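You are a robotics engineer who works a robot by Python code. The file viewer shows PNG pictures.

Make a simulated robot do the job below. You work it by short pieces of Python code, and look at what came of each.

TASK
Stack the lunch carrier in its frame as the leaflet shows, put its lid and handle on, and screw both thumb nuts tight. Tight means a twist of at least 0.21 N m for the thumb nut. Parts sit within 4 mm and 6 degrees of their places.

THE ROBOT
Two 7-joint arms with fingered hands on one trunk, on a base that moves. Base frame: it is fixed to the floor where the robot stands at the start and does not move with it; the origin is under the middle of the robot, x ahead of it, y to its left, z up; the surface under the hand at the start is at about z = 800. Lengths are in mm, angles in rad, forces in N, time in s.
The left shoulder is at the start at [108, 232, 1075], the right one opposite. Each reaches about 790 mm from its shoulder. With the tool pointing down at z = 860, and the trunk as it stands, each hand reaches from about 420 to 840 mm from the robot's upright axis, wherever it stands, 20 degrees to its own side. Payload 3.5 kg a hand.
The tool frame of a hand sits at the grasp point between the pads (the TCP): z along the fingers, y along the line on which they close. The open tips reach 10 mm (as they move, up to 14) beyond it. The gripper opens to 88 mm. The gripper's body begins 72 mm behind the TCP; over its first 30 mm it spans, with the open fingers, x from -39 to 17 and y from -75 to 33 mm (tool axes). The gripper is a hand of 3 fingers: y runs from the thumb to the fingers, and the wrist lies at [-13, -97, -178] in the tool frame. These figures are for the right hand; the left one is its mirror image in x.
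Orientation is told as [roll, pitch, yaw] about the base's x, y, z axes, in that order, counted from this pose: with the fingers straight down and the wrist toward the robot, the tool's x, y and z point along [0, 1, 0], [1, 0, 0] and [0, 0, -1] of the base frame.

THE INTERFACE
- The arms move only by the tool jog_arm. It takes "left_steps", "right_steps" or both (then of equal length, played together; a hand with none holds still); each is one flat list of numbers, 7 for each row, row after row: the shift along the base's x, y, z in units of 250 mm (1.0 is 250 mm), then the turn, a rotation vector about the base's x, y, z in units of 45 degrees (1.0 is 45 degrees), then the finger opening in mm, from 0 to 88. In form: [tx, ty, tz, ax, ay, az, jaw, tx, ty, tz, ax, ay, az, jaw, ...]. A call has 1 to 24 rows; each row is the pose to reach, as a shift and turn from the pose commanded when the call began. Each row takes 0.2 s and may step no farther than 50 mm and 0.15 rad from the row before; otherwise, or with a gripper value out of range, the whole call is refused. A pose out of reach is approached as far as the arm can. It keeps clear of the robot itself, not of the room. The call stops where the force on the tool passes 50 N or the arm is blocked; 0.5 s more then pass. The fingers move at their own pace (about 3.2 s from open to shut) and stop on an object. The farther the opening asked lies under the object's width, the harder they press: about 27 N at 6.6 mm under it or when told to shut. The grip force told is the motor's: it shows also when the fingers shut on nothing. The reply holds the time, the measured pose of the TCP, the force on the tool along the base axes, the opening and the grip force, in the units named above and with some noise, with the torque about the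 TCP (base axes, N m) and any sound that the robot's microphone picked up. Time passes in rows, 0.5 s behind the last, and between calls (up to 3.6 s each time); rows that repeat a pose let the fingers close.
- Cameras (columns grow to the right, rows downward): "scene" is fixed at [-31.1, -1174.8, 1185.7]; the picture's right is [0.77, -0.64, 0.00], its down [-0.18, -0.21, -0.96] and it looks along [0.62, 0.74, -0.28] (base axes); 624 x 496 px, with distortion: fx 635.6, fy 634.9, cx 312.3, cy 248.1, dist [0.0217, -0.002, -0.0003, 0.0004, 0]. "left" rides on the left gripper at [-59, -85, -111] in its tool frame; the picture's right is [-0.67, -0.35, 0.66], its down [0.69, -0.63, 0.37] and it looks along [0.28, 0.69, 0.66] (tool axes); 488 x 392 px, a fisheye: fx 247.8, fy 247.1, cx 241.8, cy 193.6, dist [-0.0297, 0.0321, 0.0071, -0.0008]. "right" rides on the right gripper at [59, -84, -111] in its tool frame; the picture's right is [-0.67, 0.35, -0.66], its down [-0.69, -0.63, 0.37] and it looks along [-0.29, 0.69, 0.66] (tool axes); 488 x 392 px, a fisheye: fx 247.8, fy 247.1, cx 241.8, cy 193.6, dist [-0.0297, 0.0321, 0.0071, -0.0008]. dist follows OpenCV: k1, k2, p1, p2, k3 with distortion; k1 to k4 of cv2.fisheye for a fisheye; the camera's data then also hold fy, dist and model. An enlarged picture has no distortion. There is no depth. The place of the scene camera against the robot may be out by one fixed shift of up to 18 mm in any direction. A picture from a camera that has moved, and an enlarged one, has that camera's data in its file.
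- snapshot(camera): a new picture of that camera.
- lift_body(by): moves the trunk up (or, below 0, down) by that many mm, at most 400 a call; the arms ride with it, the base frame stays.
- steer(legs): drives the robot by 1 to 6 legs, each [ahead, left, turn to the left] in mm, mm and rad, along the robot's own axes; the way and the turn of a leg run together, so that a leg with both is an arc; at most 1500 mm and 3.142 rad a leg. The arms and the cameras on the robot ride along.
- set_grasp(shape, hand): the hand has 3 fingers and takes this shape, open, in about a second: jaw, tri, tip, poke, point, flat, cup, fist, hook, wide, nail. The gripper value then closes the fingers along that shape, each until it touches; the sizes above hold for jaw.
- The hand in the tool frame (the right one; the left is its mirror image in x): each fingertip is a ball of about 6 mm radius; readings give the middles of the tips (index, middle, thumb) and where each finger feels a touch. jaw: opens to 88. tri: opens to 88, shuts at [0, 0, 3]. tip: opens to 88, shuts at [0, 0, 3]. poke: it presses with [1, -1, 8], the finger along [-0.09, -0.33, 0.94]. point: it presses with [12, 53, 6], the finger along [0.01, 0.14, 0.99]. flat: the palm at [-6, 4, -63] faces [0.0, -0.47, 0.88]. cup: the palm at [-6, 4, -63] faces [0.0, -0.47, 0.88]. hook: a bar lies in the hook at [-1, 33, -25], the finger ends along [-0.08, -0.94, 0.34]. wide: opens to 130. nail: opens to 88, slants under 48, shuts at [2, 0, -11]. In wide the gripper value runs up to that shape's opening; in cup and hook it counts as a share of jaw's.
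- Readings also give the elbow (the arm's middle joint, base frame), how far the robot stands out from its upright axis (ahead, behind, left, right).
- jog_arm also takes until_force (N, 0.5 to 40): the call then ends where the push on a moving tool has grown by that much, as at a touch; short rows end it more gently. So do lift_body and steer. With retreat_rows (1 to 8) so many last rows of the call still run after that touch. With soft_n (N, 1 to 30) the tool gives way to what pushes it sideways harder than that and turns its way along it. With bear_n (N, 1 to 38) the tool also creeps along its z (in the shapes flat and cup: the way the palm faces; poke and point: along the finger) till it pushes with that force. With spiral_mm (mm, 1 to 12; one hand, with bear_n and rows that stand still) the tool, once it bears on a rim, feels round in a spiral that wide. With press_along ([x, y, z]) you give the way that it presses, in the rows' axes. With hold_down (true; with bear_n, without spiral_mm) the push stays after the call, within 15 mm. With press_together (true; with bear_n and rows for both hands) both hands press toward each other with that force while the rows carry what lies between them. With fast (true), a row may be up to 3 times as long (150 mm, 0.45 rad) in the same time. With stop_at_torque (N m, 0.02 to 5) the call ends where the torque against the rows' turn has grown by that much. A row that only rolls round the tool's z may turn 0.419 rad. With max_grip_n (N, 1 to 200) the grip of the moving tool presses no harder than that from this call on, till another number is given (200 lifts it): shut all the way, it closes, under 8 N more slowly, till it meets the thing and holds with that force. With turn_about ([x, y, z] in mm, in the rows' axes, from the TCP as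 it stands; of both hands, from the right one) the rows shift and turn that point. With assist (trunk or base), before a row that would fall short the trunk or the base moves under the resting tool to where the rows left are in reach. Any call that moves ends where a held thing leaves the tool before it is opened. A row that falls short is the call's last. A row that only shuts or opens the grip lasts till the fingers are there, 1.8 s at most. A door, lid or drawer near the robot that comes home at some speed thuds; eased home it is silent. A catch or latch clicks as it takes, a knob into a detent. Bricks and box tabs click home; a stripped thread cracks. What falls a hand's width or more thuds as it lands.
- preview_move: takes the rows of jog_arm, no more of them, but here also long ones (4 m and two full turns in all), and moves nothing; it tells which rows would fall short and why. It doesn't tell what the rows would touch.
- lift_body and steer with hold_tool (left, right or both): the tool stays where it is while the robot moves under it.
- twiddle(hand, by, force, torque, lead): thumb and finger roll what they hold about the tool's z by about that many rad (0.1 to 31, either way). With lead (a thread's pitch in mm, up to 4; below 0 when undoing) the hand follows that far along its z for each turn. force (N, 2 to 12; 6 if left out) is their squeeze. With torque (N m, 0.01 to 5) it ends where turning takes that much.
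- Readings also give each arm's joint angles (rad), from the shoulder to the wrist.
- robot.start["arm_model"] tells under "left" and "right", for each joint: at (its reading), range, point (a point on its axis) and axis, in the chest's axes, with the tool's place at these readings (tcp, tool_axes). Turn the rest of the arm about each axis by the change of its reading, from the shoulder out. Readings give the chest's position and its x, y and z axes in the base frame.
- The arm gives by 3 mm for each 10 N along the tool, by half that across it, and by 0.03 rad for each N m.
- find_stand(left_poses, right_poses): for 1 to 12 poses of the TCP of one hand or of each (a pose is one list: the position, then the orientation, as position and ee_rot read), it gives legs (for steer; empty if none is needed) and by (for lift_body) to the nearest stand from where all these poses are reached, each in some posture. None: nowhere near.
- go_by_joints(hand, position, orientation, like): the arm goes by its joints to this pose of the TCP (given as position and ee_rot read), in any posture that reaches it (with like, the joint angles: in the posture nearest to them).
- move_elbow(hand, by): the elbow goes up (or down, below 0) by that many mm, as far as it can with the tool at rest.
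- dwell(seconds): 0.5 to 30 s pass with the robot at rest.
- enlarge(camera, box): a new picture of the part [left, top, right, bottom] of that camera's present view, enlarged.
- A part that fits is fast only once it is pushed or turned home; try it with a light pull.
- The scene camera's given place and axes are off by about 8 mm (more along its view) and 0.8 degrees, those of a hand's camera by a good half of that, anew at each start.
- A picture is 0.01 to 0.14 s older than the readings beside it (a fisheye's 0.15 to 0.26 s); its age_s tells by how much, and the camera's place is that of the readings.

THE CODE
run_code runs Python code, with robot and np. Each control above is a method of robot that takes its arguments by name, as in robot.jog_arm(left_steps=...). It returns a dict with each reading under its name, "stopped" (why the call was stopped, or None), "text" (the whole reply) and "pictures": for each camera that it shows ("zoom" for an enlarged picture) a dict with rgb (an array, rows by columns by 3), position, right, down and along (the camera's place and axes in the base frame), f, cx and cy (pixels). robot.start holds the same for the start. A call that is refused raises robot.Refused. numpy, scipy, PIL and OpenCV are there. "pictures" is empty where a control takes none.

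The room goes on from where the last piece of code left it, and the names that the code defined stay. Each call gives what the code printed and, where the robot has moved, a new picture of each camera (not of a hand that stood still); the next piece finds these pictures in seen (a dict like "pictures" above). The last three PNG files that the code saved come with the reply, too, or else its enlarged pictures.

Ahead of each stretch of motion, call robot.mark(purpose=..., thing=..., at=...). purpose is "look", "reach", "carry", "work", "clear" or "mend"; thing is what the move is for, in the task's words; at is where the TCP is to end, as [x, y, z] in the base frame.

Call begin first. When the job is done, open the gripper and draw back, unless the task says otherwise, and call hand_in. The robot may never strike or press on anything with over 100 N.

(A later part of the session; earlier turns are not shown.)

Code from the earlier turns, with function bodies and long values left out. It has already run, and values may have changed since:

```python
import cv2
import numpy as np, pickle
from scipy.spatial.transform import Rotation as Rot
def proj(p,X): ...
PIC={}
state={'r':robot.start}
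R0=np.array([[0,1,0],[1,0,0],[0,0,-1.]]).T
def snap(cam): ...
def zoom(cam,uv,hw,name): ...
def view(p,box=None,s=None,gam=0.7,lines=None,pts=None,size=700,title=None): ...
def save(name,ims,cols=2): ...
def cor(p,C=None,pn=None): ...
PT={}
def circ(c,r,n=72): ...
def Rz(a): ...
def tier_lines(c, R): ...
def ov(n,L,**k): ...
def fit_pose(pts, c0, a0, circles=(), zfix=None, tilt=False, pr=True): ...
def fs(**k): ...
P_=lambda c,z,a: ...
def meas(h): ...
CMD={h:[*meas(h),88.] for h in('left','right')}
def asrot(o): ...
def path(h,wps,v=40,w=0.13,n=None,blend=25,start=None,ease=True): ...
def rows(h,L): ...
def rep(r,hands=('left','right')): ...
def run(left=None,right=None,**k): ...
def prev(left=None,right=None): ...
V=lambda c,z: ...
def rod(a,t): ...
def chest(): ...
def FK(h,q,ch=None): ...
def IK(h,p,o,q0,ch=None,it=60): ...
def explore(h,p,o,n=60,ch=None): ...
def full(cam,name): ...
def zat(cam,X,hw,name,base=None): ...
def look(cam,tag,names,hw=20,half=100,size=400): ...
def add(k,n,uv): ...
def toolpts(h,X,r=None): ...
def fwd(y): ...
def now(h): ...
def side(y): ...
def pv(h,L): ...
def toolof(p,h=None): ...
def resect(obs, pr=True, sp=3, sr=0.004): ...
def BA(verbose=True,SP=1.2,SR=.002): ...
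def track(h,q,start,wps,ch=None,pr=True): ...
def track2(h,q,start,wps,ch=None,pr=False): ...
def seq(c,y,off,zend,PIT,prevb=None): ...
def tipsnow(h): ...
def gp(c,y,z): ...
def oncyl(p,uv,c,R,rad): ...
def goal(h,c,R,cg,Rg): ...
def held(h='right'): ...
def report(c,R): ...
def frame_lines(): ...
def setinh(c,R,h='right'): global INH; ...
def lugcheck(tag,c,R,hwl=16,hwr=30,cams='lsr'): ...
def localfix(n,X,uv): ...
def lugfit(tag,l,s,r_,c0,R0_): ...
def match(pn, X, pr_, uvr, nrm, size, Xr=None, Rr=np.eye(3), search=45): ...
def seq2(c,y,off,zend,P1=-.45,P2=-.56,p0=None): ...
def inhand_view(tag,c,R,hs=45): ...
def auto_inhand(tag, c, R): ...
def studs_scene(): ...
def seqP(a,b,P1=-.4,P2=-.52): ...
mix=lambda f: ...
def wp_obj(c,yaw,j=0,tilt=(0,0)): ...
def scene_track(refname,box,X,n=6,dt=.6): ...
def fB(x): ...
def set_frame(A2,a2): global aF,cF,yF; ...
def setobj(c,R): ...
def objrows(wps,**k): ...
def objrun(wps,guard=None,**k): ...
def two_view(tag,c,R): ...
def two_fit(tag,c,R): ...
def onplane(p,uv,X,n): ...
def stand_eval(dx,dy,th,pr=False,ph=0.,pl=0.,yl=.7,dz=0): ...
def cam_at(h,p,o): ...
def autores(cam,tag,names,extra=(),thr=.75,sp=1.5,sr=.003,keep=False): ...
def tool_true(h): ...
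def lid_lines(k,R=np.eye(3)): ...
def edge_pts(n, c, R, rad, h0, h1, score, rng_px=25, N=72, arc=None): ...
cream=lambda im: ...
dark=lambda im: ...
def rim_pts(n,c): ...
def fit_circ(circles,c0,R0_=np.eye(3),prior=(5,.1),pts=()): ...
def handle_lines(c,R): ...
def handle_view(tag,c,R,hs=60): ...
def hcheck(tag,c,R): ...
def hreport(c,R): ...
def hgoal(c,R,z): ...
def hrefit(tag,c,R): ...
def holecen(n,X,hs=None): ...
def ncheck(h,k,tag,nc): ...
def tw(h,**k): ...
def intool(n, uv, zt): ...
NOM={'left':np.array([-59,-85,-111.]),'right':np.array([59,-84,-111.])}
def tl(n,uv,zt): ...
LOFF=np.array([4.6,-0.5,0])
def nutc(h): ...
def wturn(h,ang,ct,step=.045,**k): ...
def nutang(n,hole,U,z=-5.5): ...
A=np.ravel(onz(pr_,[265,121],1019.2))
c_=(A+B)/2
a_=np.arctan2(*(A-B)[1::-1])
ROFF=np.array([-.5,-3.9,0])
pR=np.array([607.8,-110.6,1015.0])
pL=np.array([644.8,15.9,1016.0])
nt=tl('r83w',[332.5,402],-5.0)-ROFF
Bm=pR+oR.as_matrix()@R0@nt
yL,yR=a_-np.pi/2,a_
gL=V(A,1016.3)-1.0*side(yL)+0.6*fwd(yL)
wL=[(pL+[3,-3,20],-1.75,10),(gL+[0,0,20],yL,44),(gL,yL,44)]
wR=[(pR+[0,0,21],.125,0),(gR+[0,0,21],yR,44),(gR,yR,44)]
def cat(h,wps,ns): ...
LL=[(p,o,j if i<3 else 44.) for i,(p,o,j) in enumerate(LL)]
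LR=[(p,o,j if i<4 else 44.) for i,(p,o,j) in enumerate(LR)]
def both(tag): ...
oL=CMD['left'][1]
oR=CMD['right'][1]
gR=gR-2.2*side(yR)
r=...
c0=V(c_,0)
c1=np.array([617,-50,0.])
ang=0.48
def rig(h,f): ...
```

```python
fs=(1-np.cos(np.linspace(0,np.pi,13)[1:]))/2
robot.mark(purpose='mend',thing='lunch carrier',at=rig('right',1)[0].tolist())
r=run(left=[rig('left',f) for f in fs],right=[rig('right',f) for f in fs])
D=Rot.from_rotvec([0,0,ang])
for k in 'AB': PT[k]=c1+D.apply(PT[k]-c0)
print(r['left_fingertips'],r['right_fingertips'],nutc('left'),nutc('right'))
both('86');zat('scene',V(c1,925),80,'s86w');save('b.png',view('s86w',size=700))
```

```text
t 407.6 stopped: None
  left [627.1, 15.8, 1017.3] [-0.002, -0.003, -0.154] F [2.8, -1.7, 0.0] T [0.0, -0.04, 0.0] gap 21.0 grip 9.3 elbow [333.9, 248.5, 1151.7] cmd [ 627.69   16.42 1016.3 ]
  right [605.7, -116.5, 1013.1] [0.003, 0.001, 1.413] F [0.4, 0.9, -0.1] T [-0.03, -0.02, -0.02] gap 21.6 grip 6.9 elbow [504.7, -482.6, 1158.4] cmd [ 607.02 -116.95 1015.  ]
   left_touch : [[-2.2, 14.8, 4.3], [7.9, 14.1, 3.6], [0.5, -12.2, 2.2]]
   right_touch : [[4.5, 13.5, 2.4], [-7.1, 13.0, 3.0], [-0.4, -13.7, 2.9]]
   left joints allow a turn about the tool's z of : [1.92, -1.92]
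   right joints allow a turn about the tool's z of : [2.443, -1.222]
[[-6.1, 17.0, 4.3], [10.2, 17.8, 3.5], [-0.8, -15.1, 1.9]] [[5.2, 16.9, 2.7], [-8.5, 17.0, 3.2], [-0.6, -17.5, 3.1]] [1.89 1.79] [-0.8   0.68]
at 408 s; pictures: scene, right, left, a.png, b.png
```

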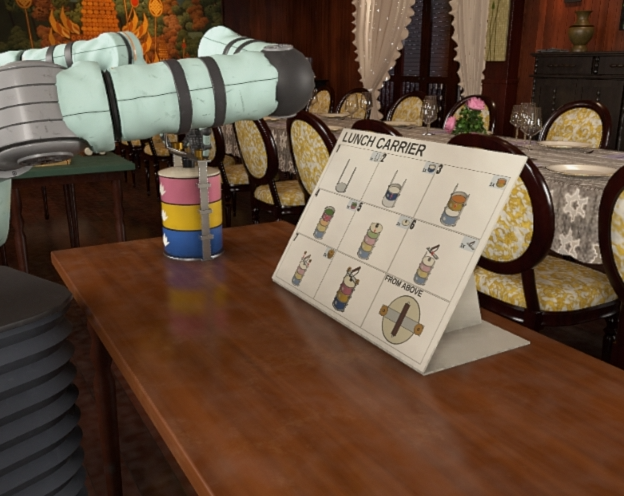

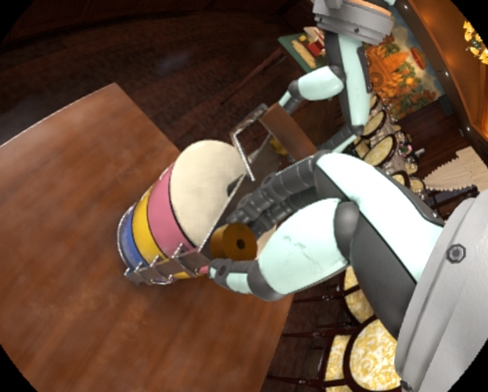

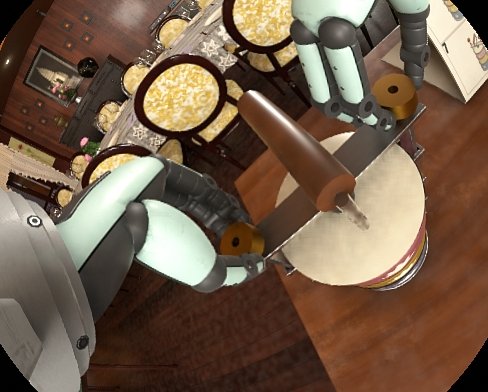

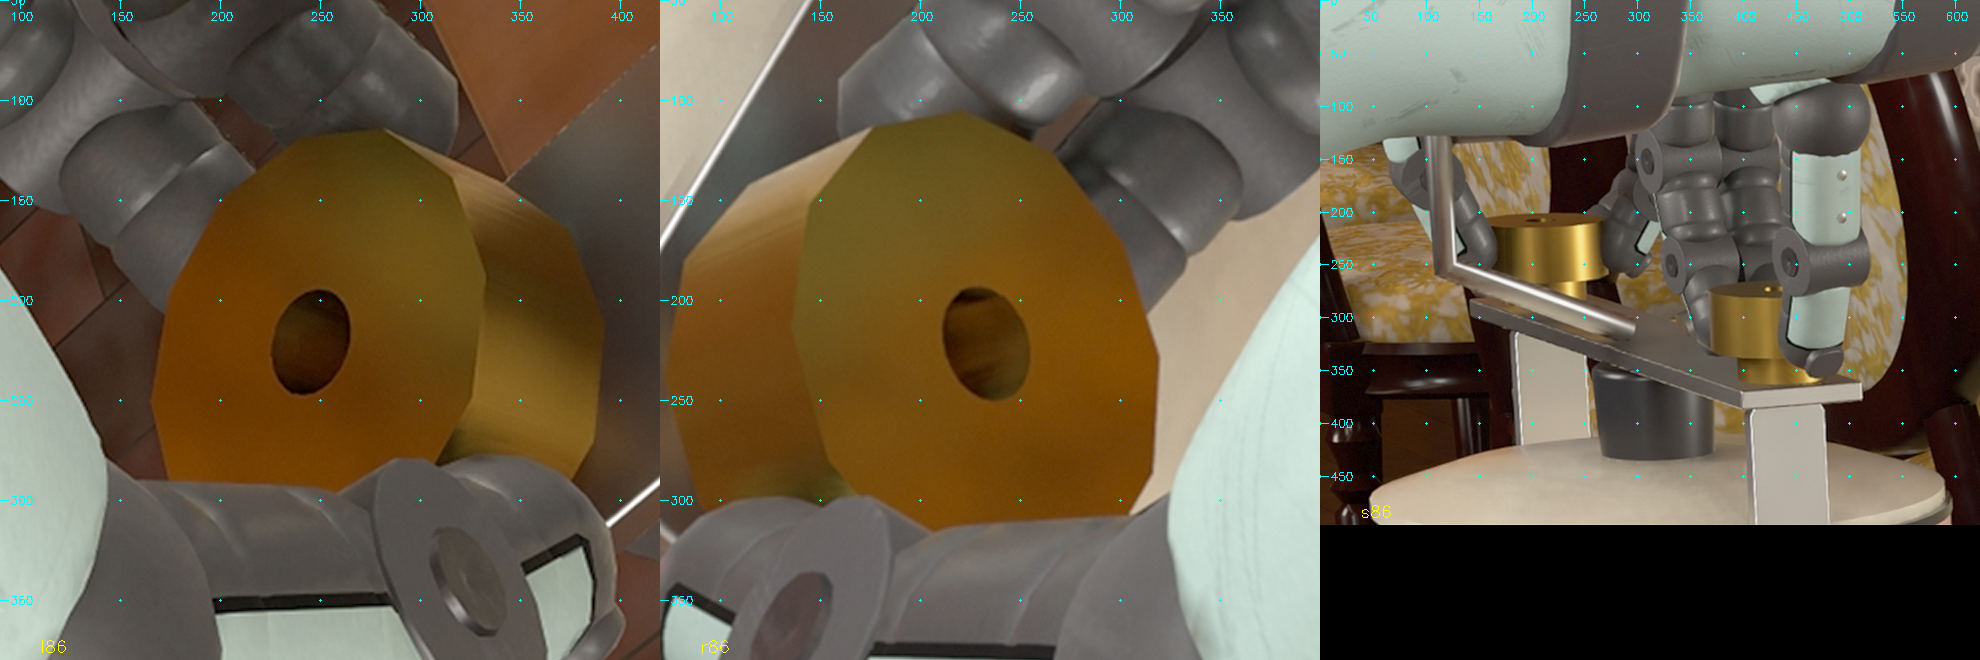

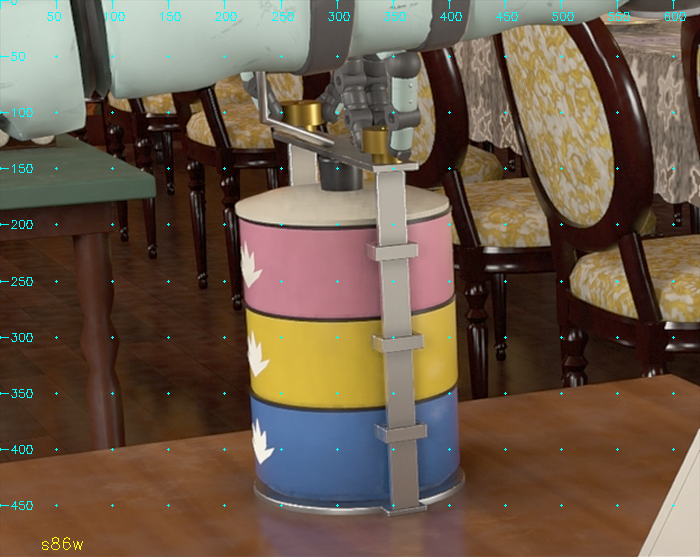

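```python
nutang('l86',[245.5,221],[(166,251),(174,197),(201,148),(240,118),(281,114),(315,138),(333,186),(326,248)])
robot.mark(purpose='work',thing='thumb nut',at=CMD['left'][0].tolist())
r=run(left=[tuple(CMD['left'])],max_grip_n=200)
r=wturn('left',0.45,[2.0,1.2],step=.075,stop_at_torque=0.26)
zat('left',V(PT['A'],1019.2),45,'l87')
p,o,j=CMD['left'];r=run(left=[(p,o,38.)])
both('88');save('b.png',view('l87',box=[90,50,420,380],s=2))
```

```text
l86 centre [0.86 0.37] r 13.39 corner angle in tool (cw+) deg -7.6 world (cw+) mod30 1.2
t 408.3 stopped: None
  left [626.5, 15.0, 1016.3] [-0.002, -0.001, -0.156] F [-0.1, -4.1, 0.2] T [-0.01, 0.01, -0.03] gap 19.9 grip 27.1 elbow [333.9, 248.5, 1151.7] cmd [ 627.69   16.42 1016.3 ]
   left_mean force : [1.15, -3.11, 0.03]
   left_touch : [[-1.5, 12.8, 2.7], [8.1, 13.8, 3.6], [-0.9, -11.9, 1.5]]
   right_mean force : [1.2, 0.91, -0.03]
   right_touch : [[3.5, 14.5, 2.9], [-6.6, 13.9, 3.1], [-1.2, -12.9, 2.0]]
   left joints allow a turn about the tool's z of : [1.92, -1.92]
t 410.0 stopped: None
  left [622.1, 14.0, 1015.8] [-0.005, -0.007, -0.605] F [-3.7, -9.3, -0.9] T [-0.02, -0.07, -0.03] gap 17.4 grip 27.0 elbow [325.9, 253.4, 1127.1] cmd [ 622.1   14.  1015.8]
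   left_touch : [None, [9.1, 15.9, 3.0], [1.6, -4.4, -1.4]]
   right_touch : [[4.9, 17.3, 3.8], [-7.5, 15.6, 3.3], [0.6, -9.2, 1.5]]
   left joints allow a turn about the tool's z of : [1.396, -2.269]
left F [-3.7, -9.3, -0.9] T [-0.02, -0.07, -0.03] grip 27.0 [[-4.9, -0.1, -2.9], [9.2, 18.7, 2.4], [0.2, -6.4, -0.3]]
right F [1.1, 9.7, -0.1] T [0.12, -0.07, -0.01] grip 9.7 [[5.8, 20.4, 3.8], [-9.8, 19.4, 3.4], [1.7, -13.9, 2.2]]
t 413.5 stopped: None
  left [623.7, 11.9, 1017.2] [0.0, -0.001, -0.601] F [0.5, 0.3, 0.3] T [0.03, 0.01, 0.01] gap 39.8 grip 0.0 elbow [330.1, 254.4, 1128.7] cmd [ 622.1   14.  1015.8]
   left_mean force : [-0.69, -2.51, 0.4]
   right_mean force : [0.61, 5.66, 0.01]
   right_touch : [[3.8, 14.9, 2.7], [-6.5, 13.9, 3.3], [-0.2, -12.0, 2.2]]
   left joints allow a turn about the tool's z of : [1.396, -2.269]
at 414 s; pictures: scene, left, a.png, b.png
```

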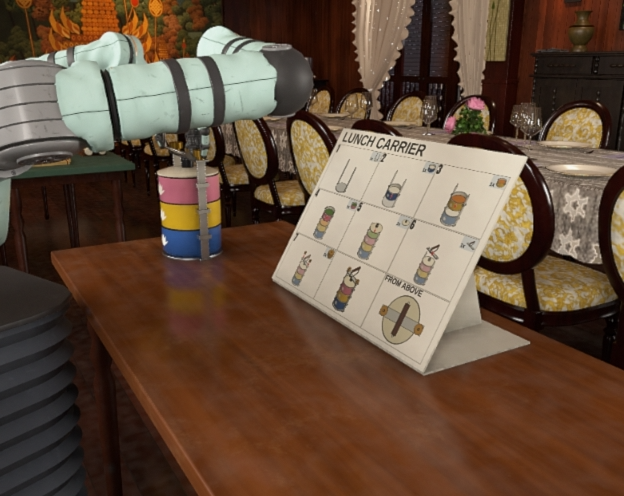

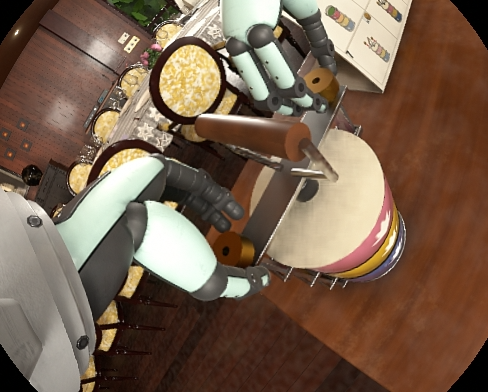

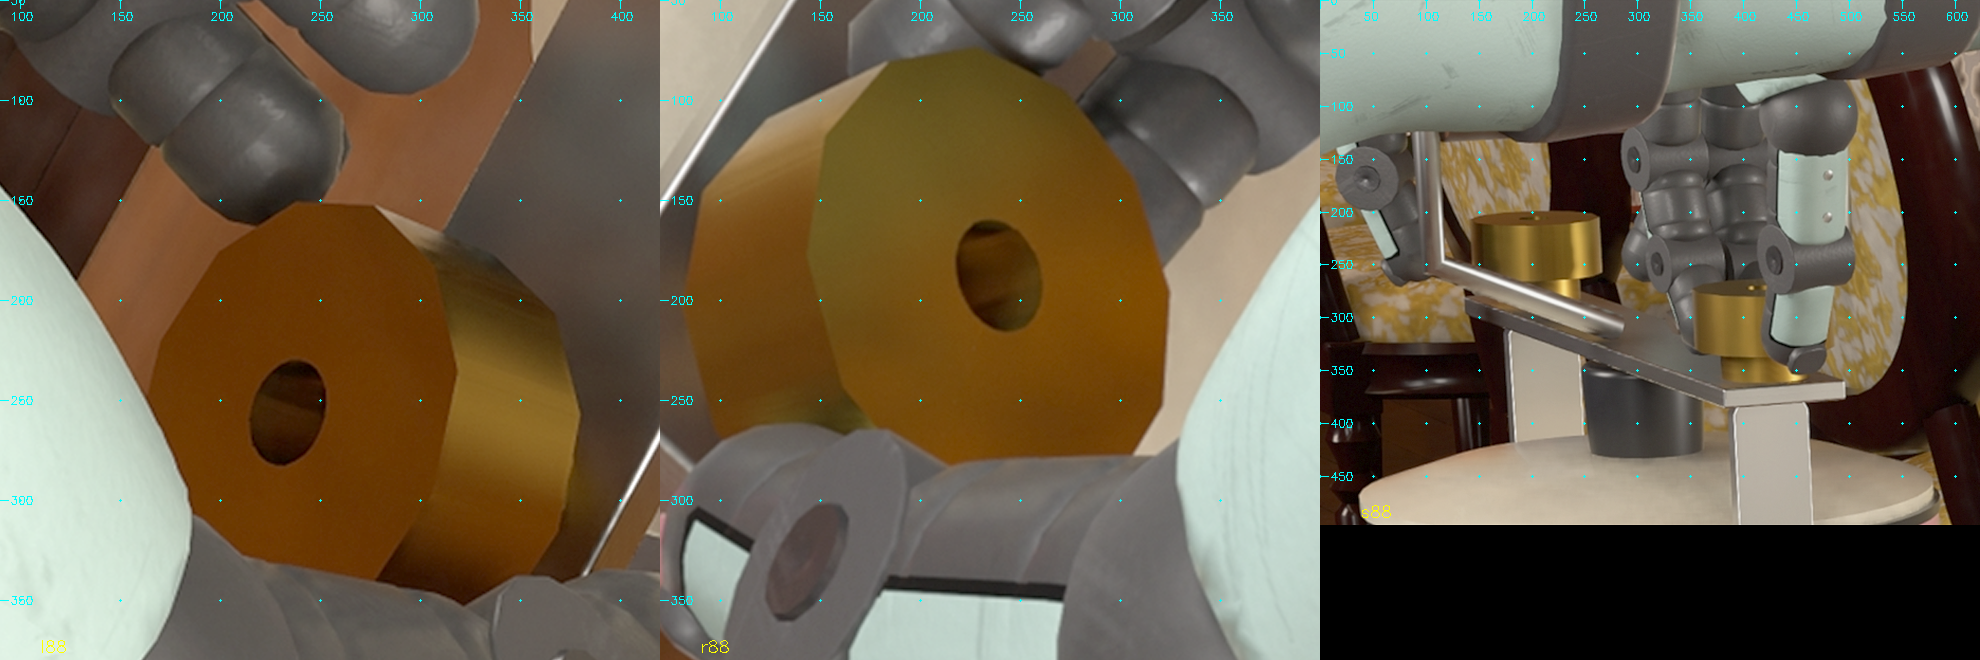

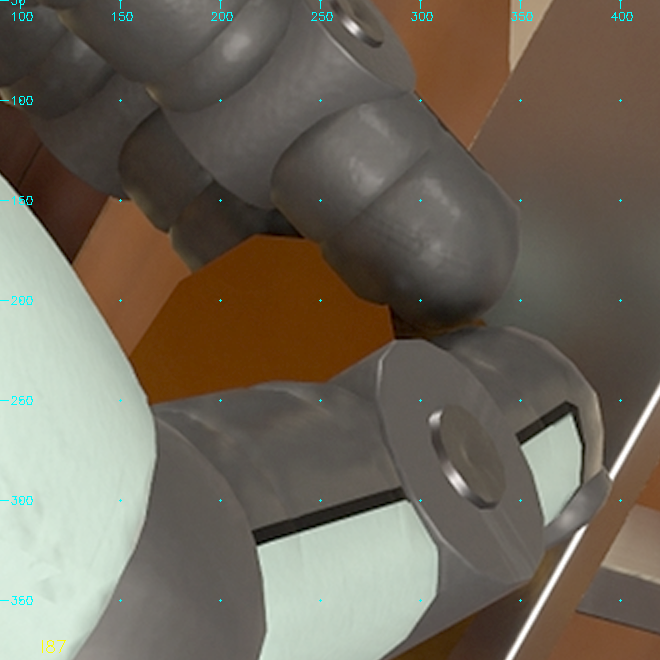

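```python
nutang('l88',[233.7,256],[(170,222),(199,176),(239,150.5),(278,153),(307,183),(319,235),(309,294),(278,340)])
nutang('r88',[239.3,187.7],[(143,179),(161,244),(325,194),(321,250),(305,137),(272,93),(228,73),(183,80),(153,118)])
zat('left',V(c1,1000),110,'l88w');zat('right',V(c1,1000),110,'r88w')
save('a.png',[view('l88w',size=900),view('r88w',size=900)],2)
zat('scene',V(PT['A'],1008),10,'s88A');zat('scene',V(PT['B'],1008),10,'s88B');save('b.png',[view('s88A',size=900),view('s88B',size=900)],2)
print(state['r']['text'])
```

```text
l88 centre [9.77 0.11] r 13.51 corner angle in tool (cw+) deg -2.9 world (cw+) mod30 1.5
r88 centre [-0.89  1.26] r 14.06 corner angle in tool (cw+) deg -5.5 world (cw+) mod30 3.3
time_s: 413.5
left_position: [623.7, 11.9, 1017.2]
left_ee_rot: [0.0, -0.001, -0.601]
left_ft_force: [0.5, 0.3, 0.3]
left_mean force: [-0.69, -2.51, 0.4]
left_ft_torque: [0.03, 0.01, 0.01]
left_finger_gap: 39.8
left_grasp_force: 0.0
left_shape: jaw
left_fingertips: [[-5.6, 25.3, 3.0], [9.3, 25.0, 2.9], [-0.6, -26.1, 2.3]]
left_joint angles: [1.541, 0.948, -0.962, 1.641, 1.857, -1.388, 0.604]
left_elbow: [330.1, 254.4, 1128.7]
right_position: [604.9, -113.8, 1014.0]
right_ee_rot: [0.004, 0.0, 1.417]
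right_ft_force: [0.4, 5.2, 0.7]
right_mean force: [0.61, 5.66, 0.01]
right_ft_torque: [0.03, -0.03, -0.02]
right_finger_gap: 21.9
right_grasp_force: 9.1
right_shape: jaw
right_fingertips: [[6.0, 17.6, 3.0], [-8.8, 17.1, 3.0], [-0.6, -16.5, 2.1]]
right_touch: [[3.8, 14.9, 2.7], [-6.5, 13.9, 3.3], [-0.2, -12.0, 2.2]]
right_joint angles: [1.676, 0.923, -1.145, 1.667, 2.079, -1.232, 0.253]
right_elbow: [505.4, -484.6, 1156.9]
left joints allow a turn about the tool's z of: [1.396, -2.269]
trunk travel left (down, up): [-190.0, 264.0]
robot x, y, heading: [78.6, -200.6, 0.221]
stands out: [630.0, 259.0, 460.0, 433.0]
chest position: [104.5, -192.7, 1111.7]
chest axes: [[0.958, 0.2163, -0.1883], [-0.2205, 0.9754, -0.001], [0.1834, 0.0425, 0.9821]]
at 414 s; pictures: a.png, b.png
```

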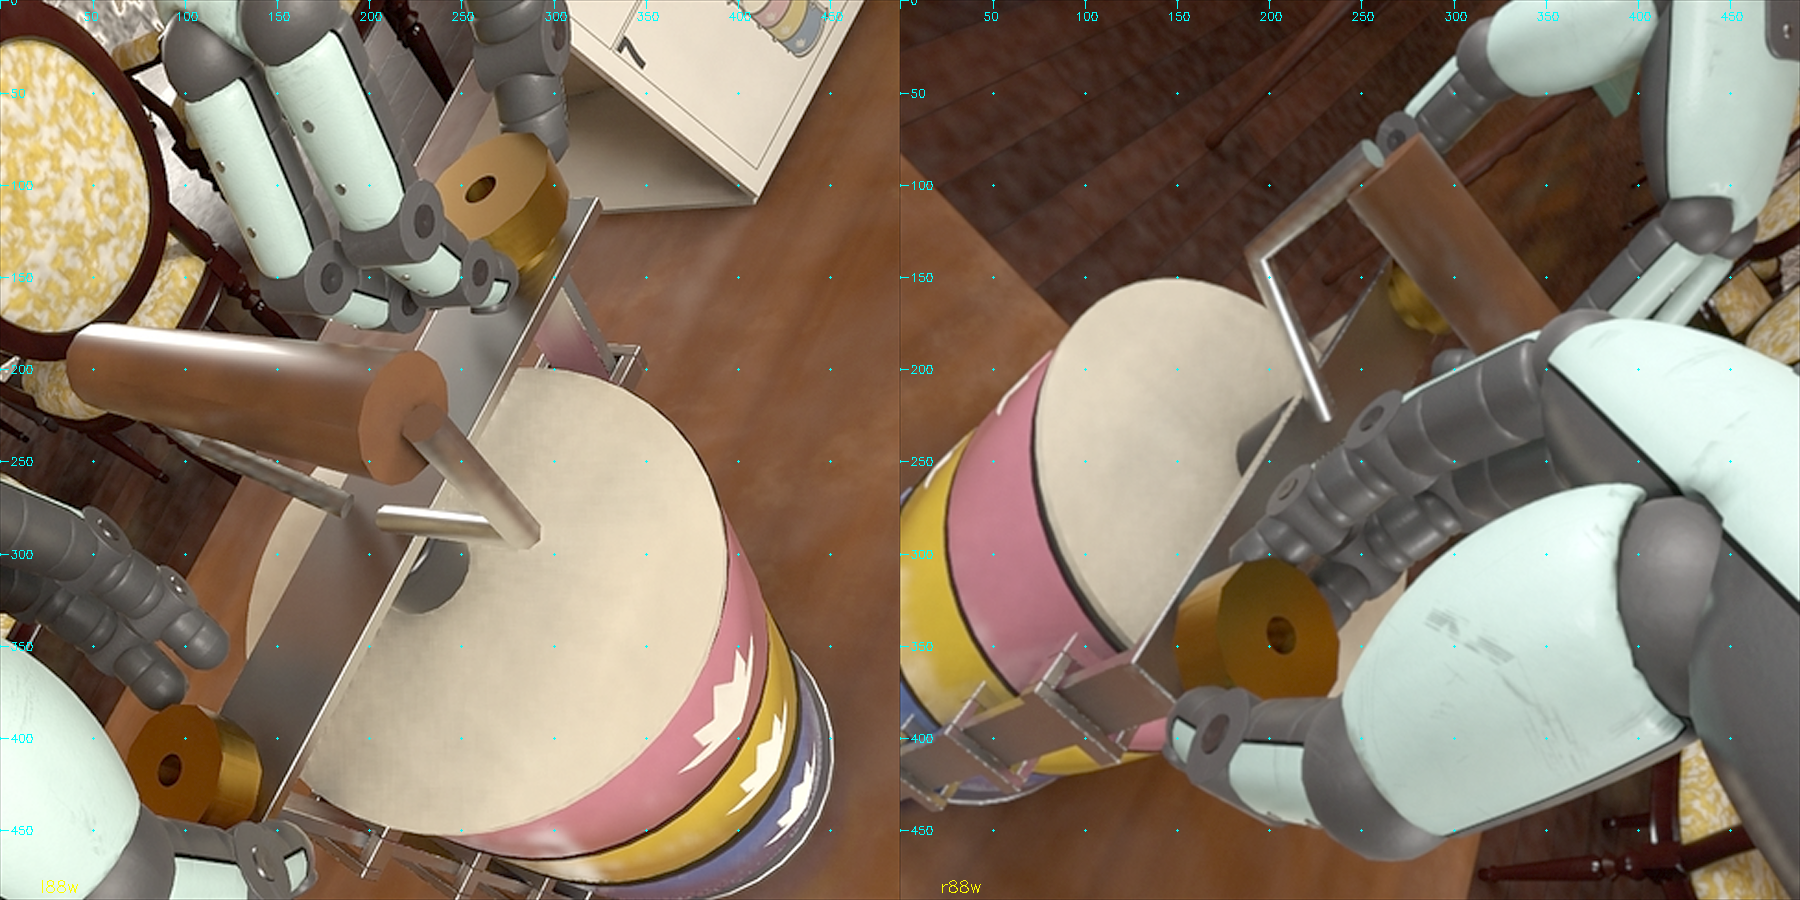

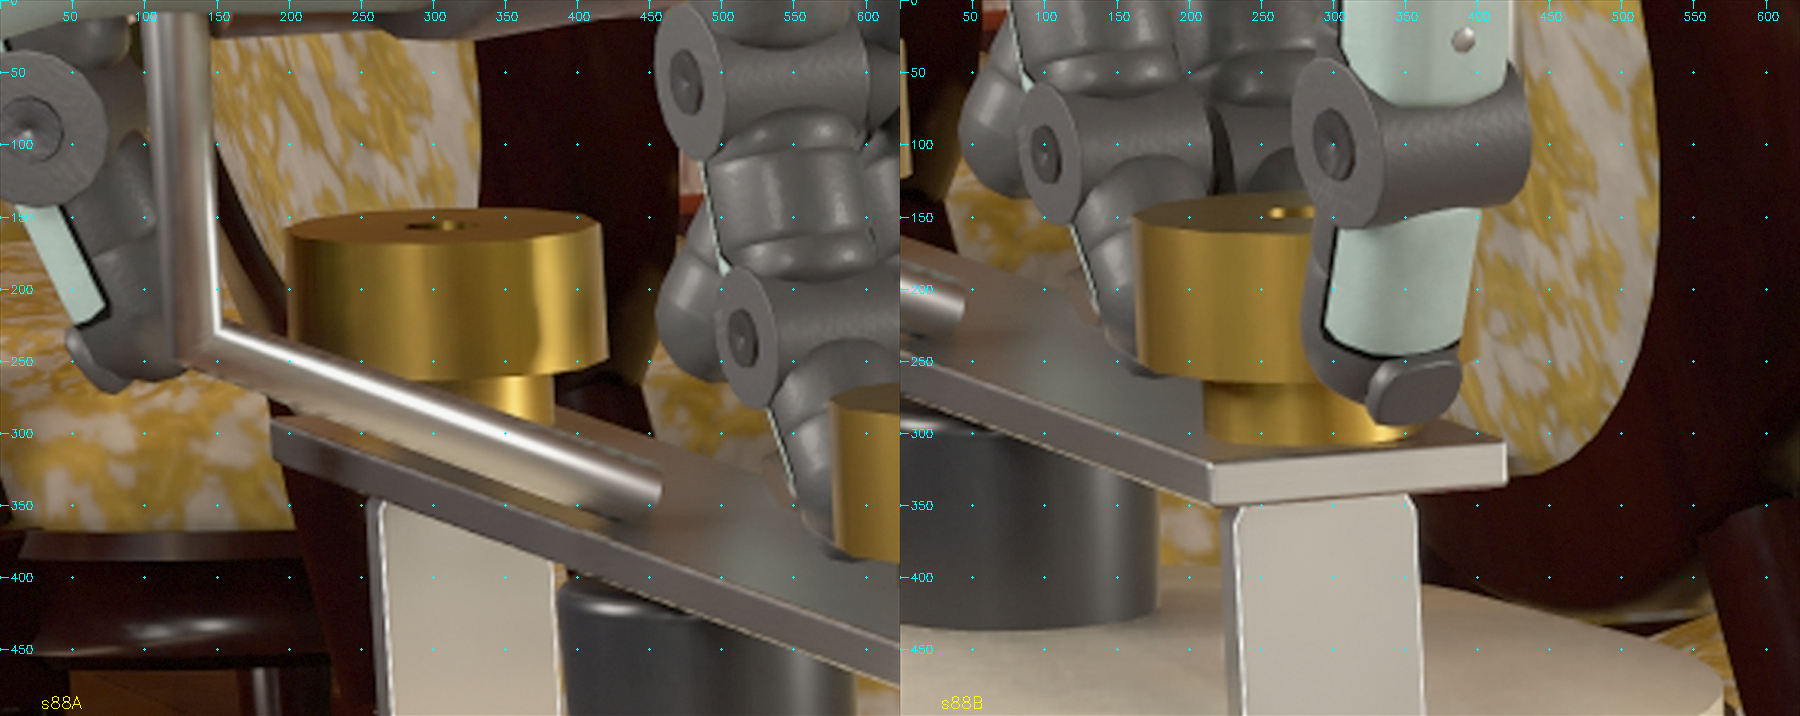

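```python
def topview(n,hole,z=-5.5,R=17,s=12):
    p=PIC[n];Rt=Rot.from_euler('xyz',p['rpy']).as_matrix()@R0;c=tl(n,hole,z)
    g=np.arange(-R*s,R*s)/s;X,Y=np.meshgrid(g,-g)
    Wd=np.c_[X.ravel(),Y.ravel(),0*X.ravel()]
    P=p['position']+(c-NOM[p['cam']])@Rt.T+Wd
    m=proj(p,P).reshape(len(g),len(g),2).astype(np.float32)
    return cv2.remap(p['rgb'],m[...,0],m[...,1],cv2.INTER_CUBIC)
def enh(im,k=18):
    g=np.log(im.astype(np.float32).sum(2)+10);h=cv2.GaussianBlur(g,(0,0),2.5)-cv2.GaussianBlur(g,(0,0),12)
    return np.repeat(np.clip(128+h*k*255,0,255).astype(np.uint8)[...,None],3,2)
S=[('l77n',[240.5,208.5]),('l78',[260.5,212]),('l79',[245.5,222.5]),('l80',[218.3,240]),('l84',[258,226]),('l86',[245.5,221]),('l88',[233.7,256])]
ims=[topview(n,h,s=8) for n,h in S]
save('a.png',ims+[enh(i) for i in ims],7)
save('b.png',[view(n,box=[70,70,400,380],s=1.9) for n in('r63','r81','r86')],3)
```

```text
at 414 s; pictures: a.png, b.png
```

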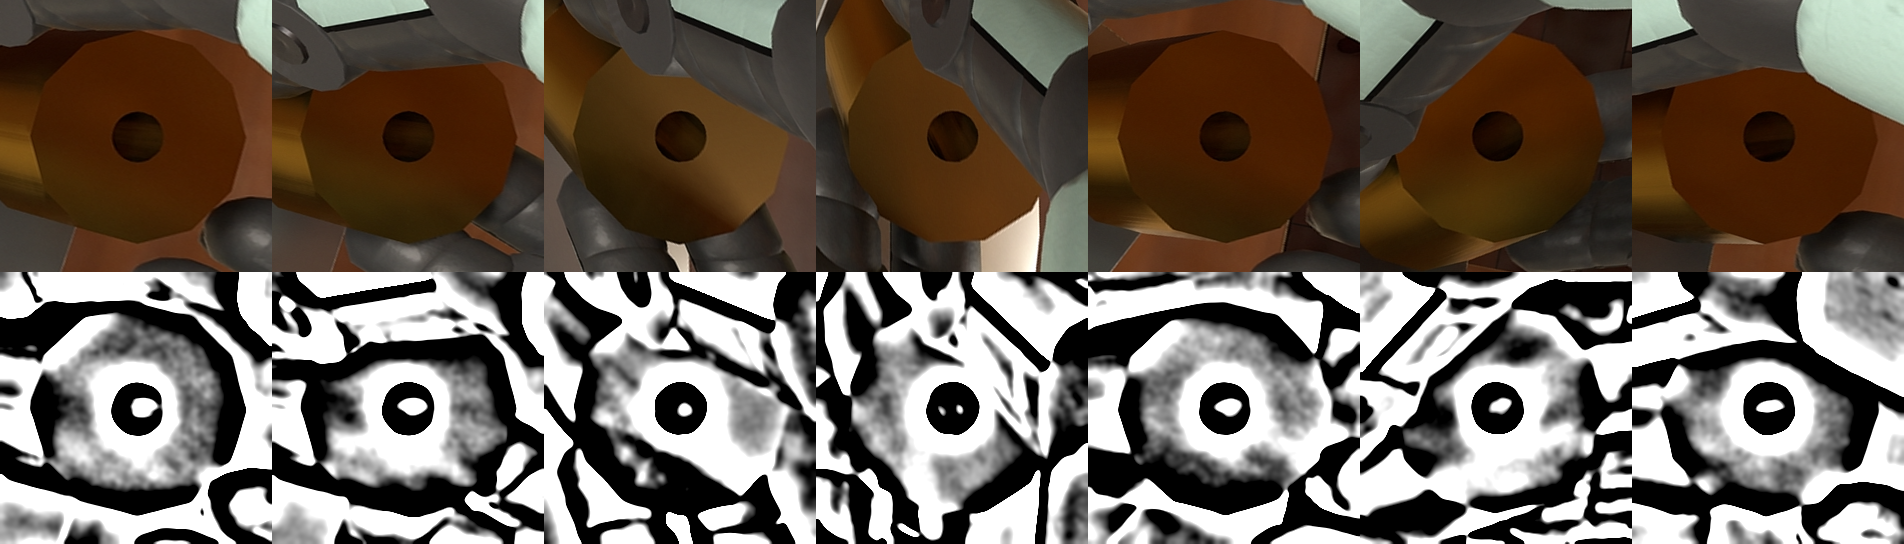

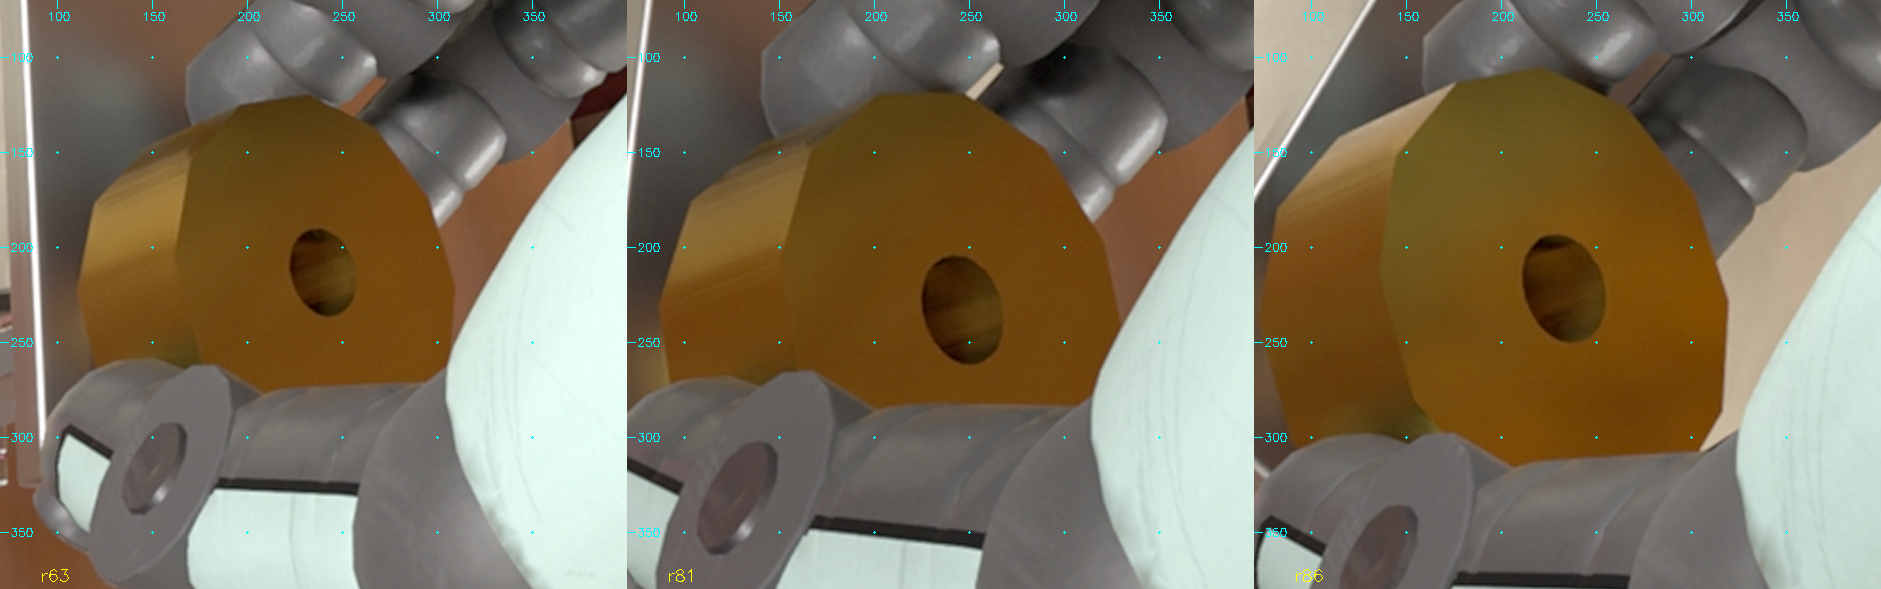

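```python
nutang('r59n',[249.5,216],[(173,176),(173,230),(191,137),(226,121),(265,130),(298,159),(318,204),(321,252),(307,293)])
nutang('r60n',[244,209.5],[(164,192),(174,147),(202,118),(241,117),(279,137),(304,175),(316,223),(309,269),(175,251)])
nutang('r63',[239.5,213],[(162,202),(171,154),(196,125),(232,120),(268,137),(295,174),(310,221),(305,267)])
nutang('r81',[246,233],[(151,202),(166,149),(202,119),(247,119),(292,146),(321,197),(330,243)][:6])
def unwrap(n,hole,z=-5.5,R=13.2):
    p=PIC[n];Rt=Rot.from_euler('xyz',p['rpy']).as_matrix()@R0;c=tl(n,hole,z);C=p['position']+(c-NOM[p['cam']])@Rt.T
    a=np.radians(np.arange(60,300,.25));zz=np.arange(1,11,.2);Aa,Z=np.meshgrid(a,zz)
    P=C+np.c_[R*np.cos(Aa).ravel(),R*np.sin(Aa).ravel(),-Z.ravel()]
    m=proj(p,P).reshape(len(zz),len(a),2).astype(np.float32);im=cv2.remap(p['rgb'],m[...,0],m[...,1],cv2.INTER_CUBIC)
    d=p['position']-C;vis=(np.cos(a)*d[0]+np.sin(a)*d[1])>R*2.5
    g=np.log(im.astype(np.float32).sum(2)+10);h=cv2.GaussianBlur(g,(0,0),sigmaX=1.5,sigmaY=4)-cv2.GaussianBlur(g,(0,0),sigmaX=9,sigmaY=4)
    h[:,~vis]=0;return np.repeat(np.clip(128+h*14*255,0,255).astype(np.uint8)[...,None],3,2)
ims=[np.pad(unwrap(n,h),((3,3),(0,0),(0,0))) for n,h in S]
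save('a.png',[cv2.resize(i,None,fx=1.9,fy=1.9) for i in ims],1)
```

```text
r59n centre [ 0.51 -3.27] r 13.99 corner angle in tool (cw+) deg 13.7 world (cw+) mod30 28.0
r60n centre [ 0.63 -3.93] r 13.96 corner angle in tool (cw+) deg -0.3 world (cw+) mod30 14.1
r63 centre [-3.   -1.89] r 13.99 corner angle in tool (cw+) deg -3.2 world (cw+) mod30 11.2
r81 centre [-5.27 -1.24] r 14.21 corner angle in tool (cw+) deg 4.3 world (cw+) mod30 18.8
at 414 s; pictures: a.png
```

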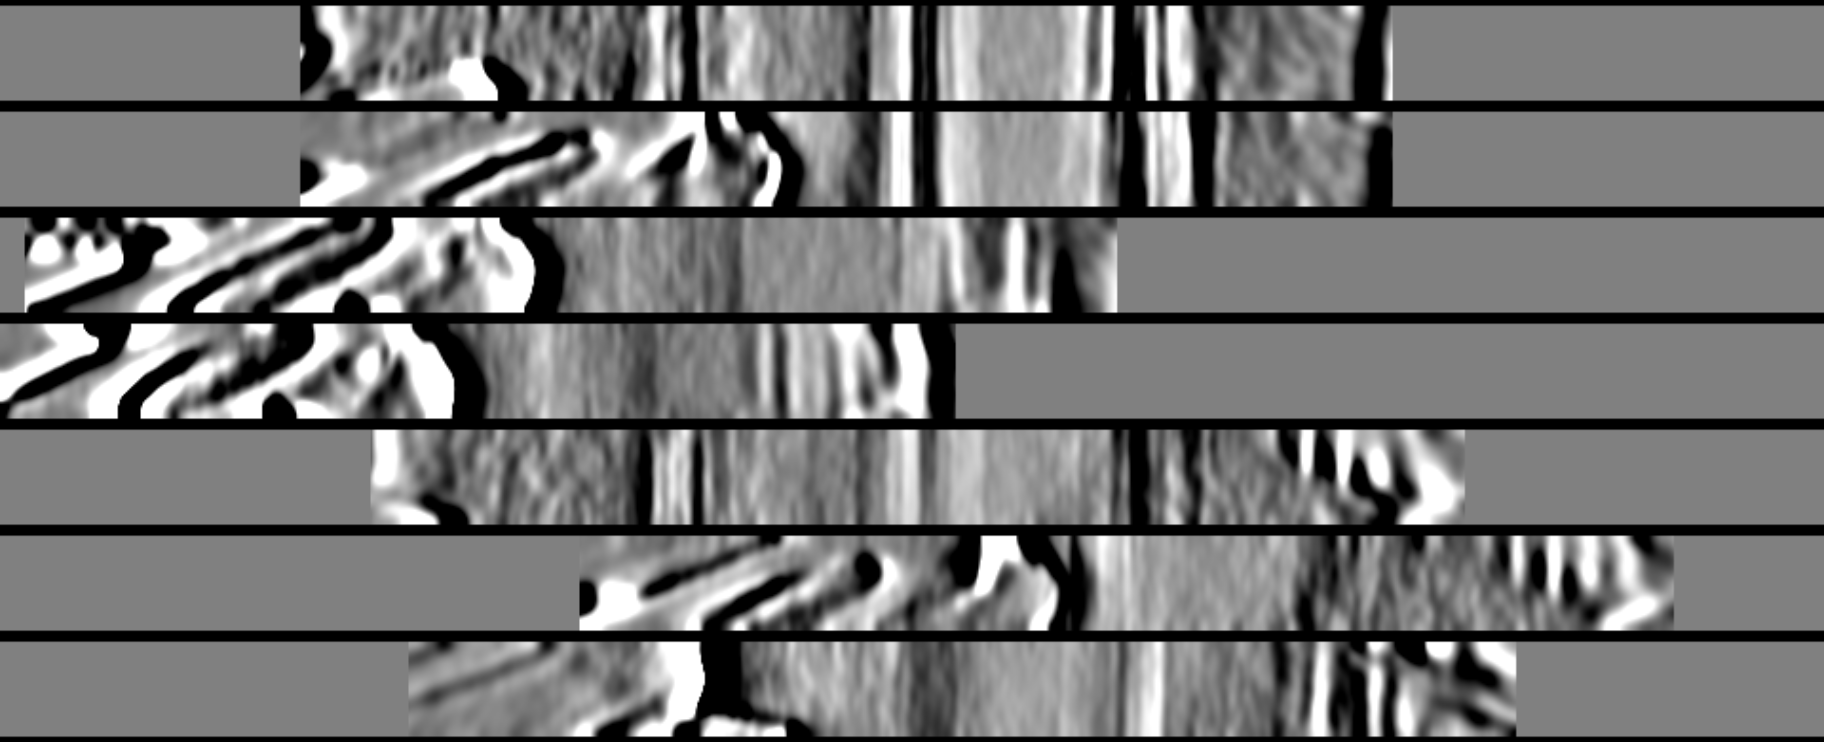

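```python
pL=np.array([623.7,11.9,1017.2]);CMD['left']=[pL,CMD['left'][1],38.]
nA=pL+9.77*side(-.601)+0.11*fwd(-.601);PT['A']=V(nA,1013.1)
yL=-0.32;gL=V(nA,1016.2)+0.5*side(yL)+0.5*fwd(yL);print(gL)
robot.mark(purpose='mend',thing='thumb nut',at=gL.tolist())
LL=path('left',[(gL,yL,38)],n=5)
LR=path('right',[(CMD['right'][0]+[0,1.6,0],CMD['right'][1],0)],n=5)
r=run(left=LL+[LL[-1]]*2,right=LR)
both('89')
```

```text
[ 629.95   20.21 1016.2 ]
t 415.1 stopped: None
  left [630.3, 24.5, 1015.4] [0.001, 0.002, -0.319] F [0.8, 0.5, -0.3] T [-0.02, -0.04, 0.01] gap 39.8 grip 0.0 elbow [328.6, 253.7, 1139.0] cmd [ 629.95   20.21 1016.2 ]
  right [604.8, -113.5, 1013.9] [0.004, 0.0, 1.415] F [0.3, 2.9, -0.1] T [0.0, -0.01, -0.04] gap 21.7 grip 9.5 elbow [504.4, -483.3, 1158.2] cmd [ 607.02 -115.35 1015.  ]
   left_mean force : [-0.23, -0.41, -0.1]
   right_mean force : [0.37, 3.15, 0.21]
   right_touch : [[3.4, 13.7, 2.4], [-6.3, 14.4, 3.3], [0.4, -12.1, 1.9]]
   left joints allow a turn about the tool's z of : [1.745, -2.094]
   right joints allow a turn about the tool's z of : [2.618, -1.222]
at 415 s; pictures: scene, left, a.png
```

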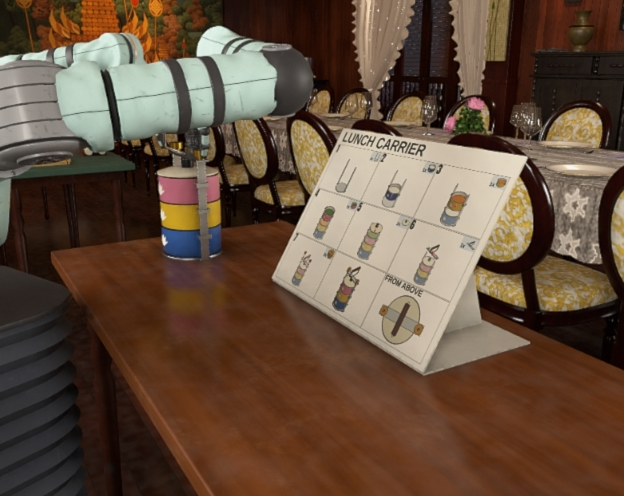

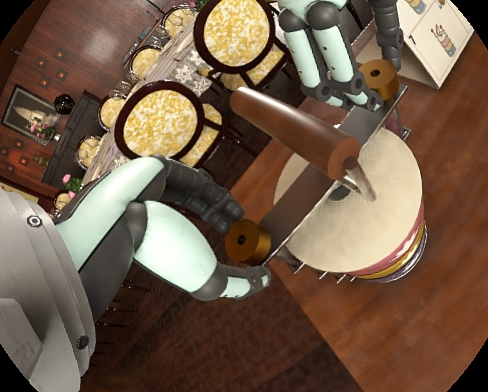

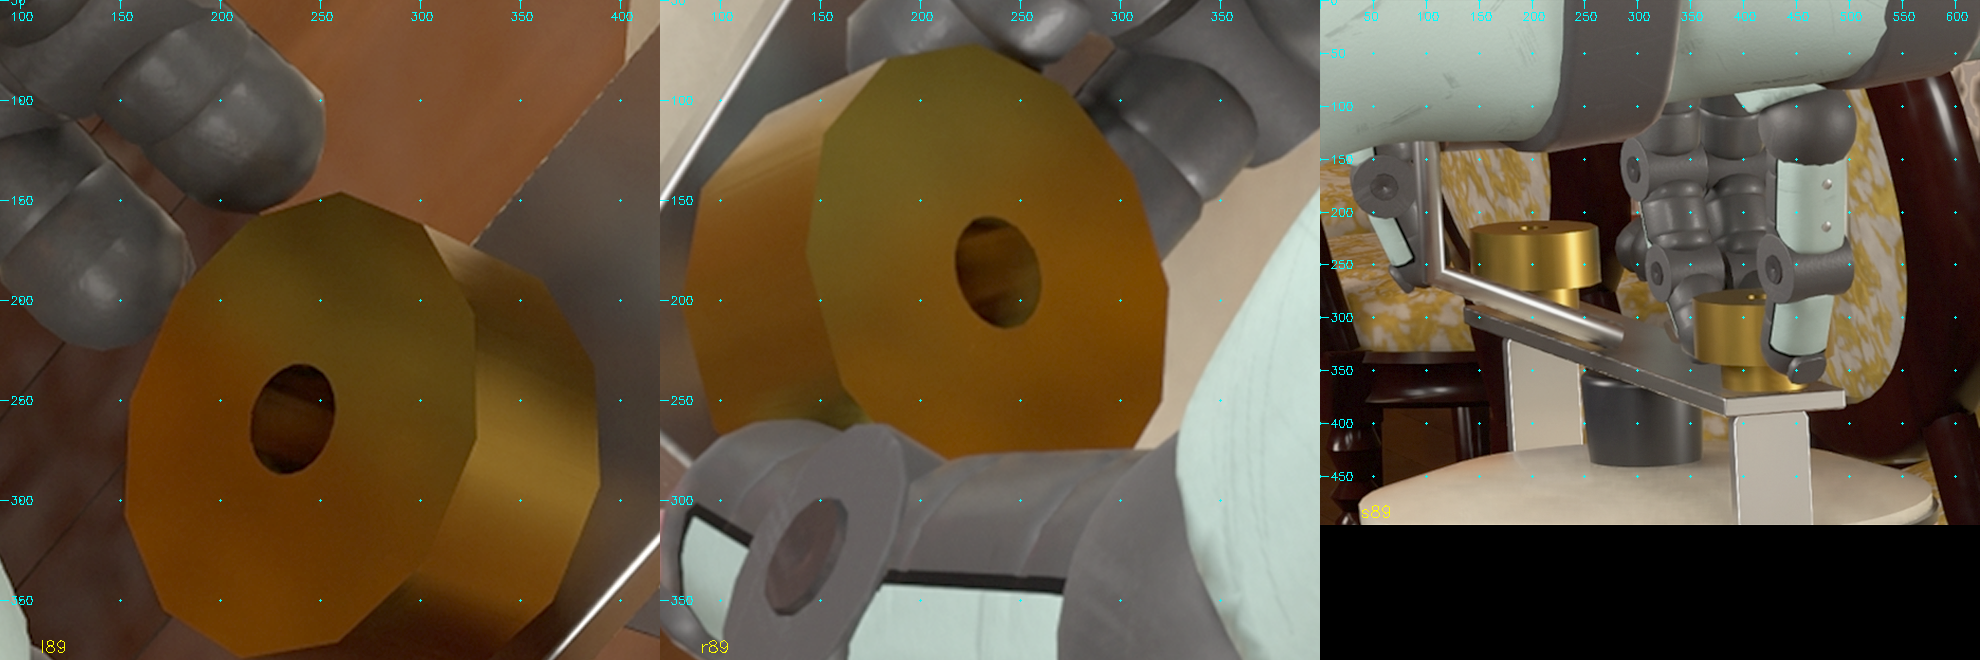

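```python
nutang('l89',[236,259],[(152,307),(156,250),(179,194),(219,156),(260,146),(301,162),(327,209),(328,270),(302,331),(260,371),(212,378),(172,355)])
nt=tl('l89',[236,259],-5.5)-LOFF
gL=gL+(nt[0]+0.5)*side(yL)+(nt[1]+0.8)*fwd(yL);oL=CMD['left'][1]
r=run(left=path('left',[(gL,oL,38)],n=3)+[(gL,oL,38.)]*2)
def lhole(n):
    # finds the nut's bore and corners from its outline
    pass
both('90')
```

```text
l89 centre [-3.23 -1.77] r 13.52 corner angle in tool (cw+) deg 14.3 world (cw+) mod30 2.6
t 416.4 stopped: None
  left [629.2, 22.1, 1015.4] [0.002, 0.004, -0.319] F [-0.2, 0.5, -0.3] T [0.0, 0.01, -0.02] gap 39.8 grip 0.0 elbow [327.5, 252.6, 1140.9] cmd [ 628.17   17.92 1016.2 ]
   left_mean force : [-0.43, 0.0, -0.35]
   right_mean force : [0.32, 3.53, -0.18]
   right_touch : [[3.9, 14.1, 2.5], [-6.7, 14.3, 2.1], [0.4, -11.0, 1.9]]
   left joints allow a turn about the tool's z of : [1.745, -2.094]
at 416 s; pictures: scene, a.png
```

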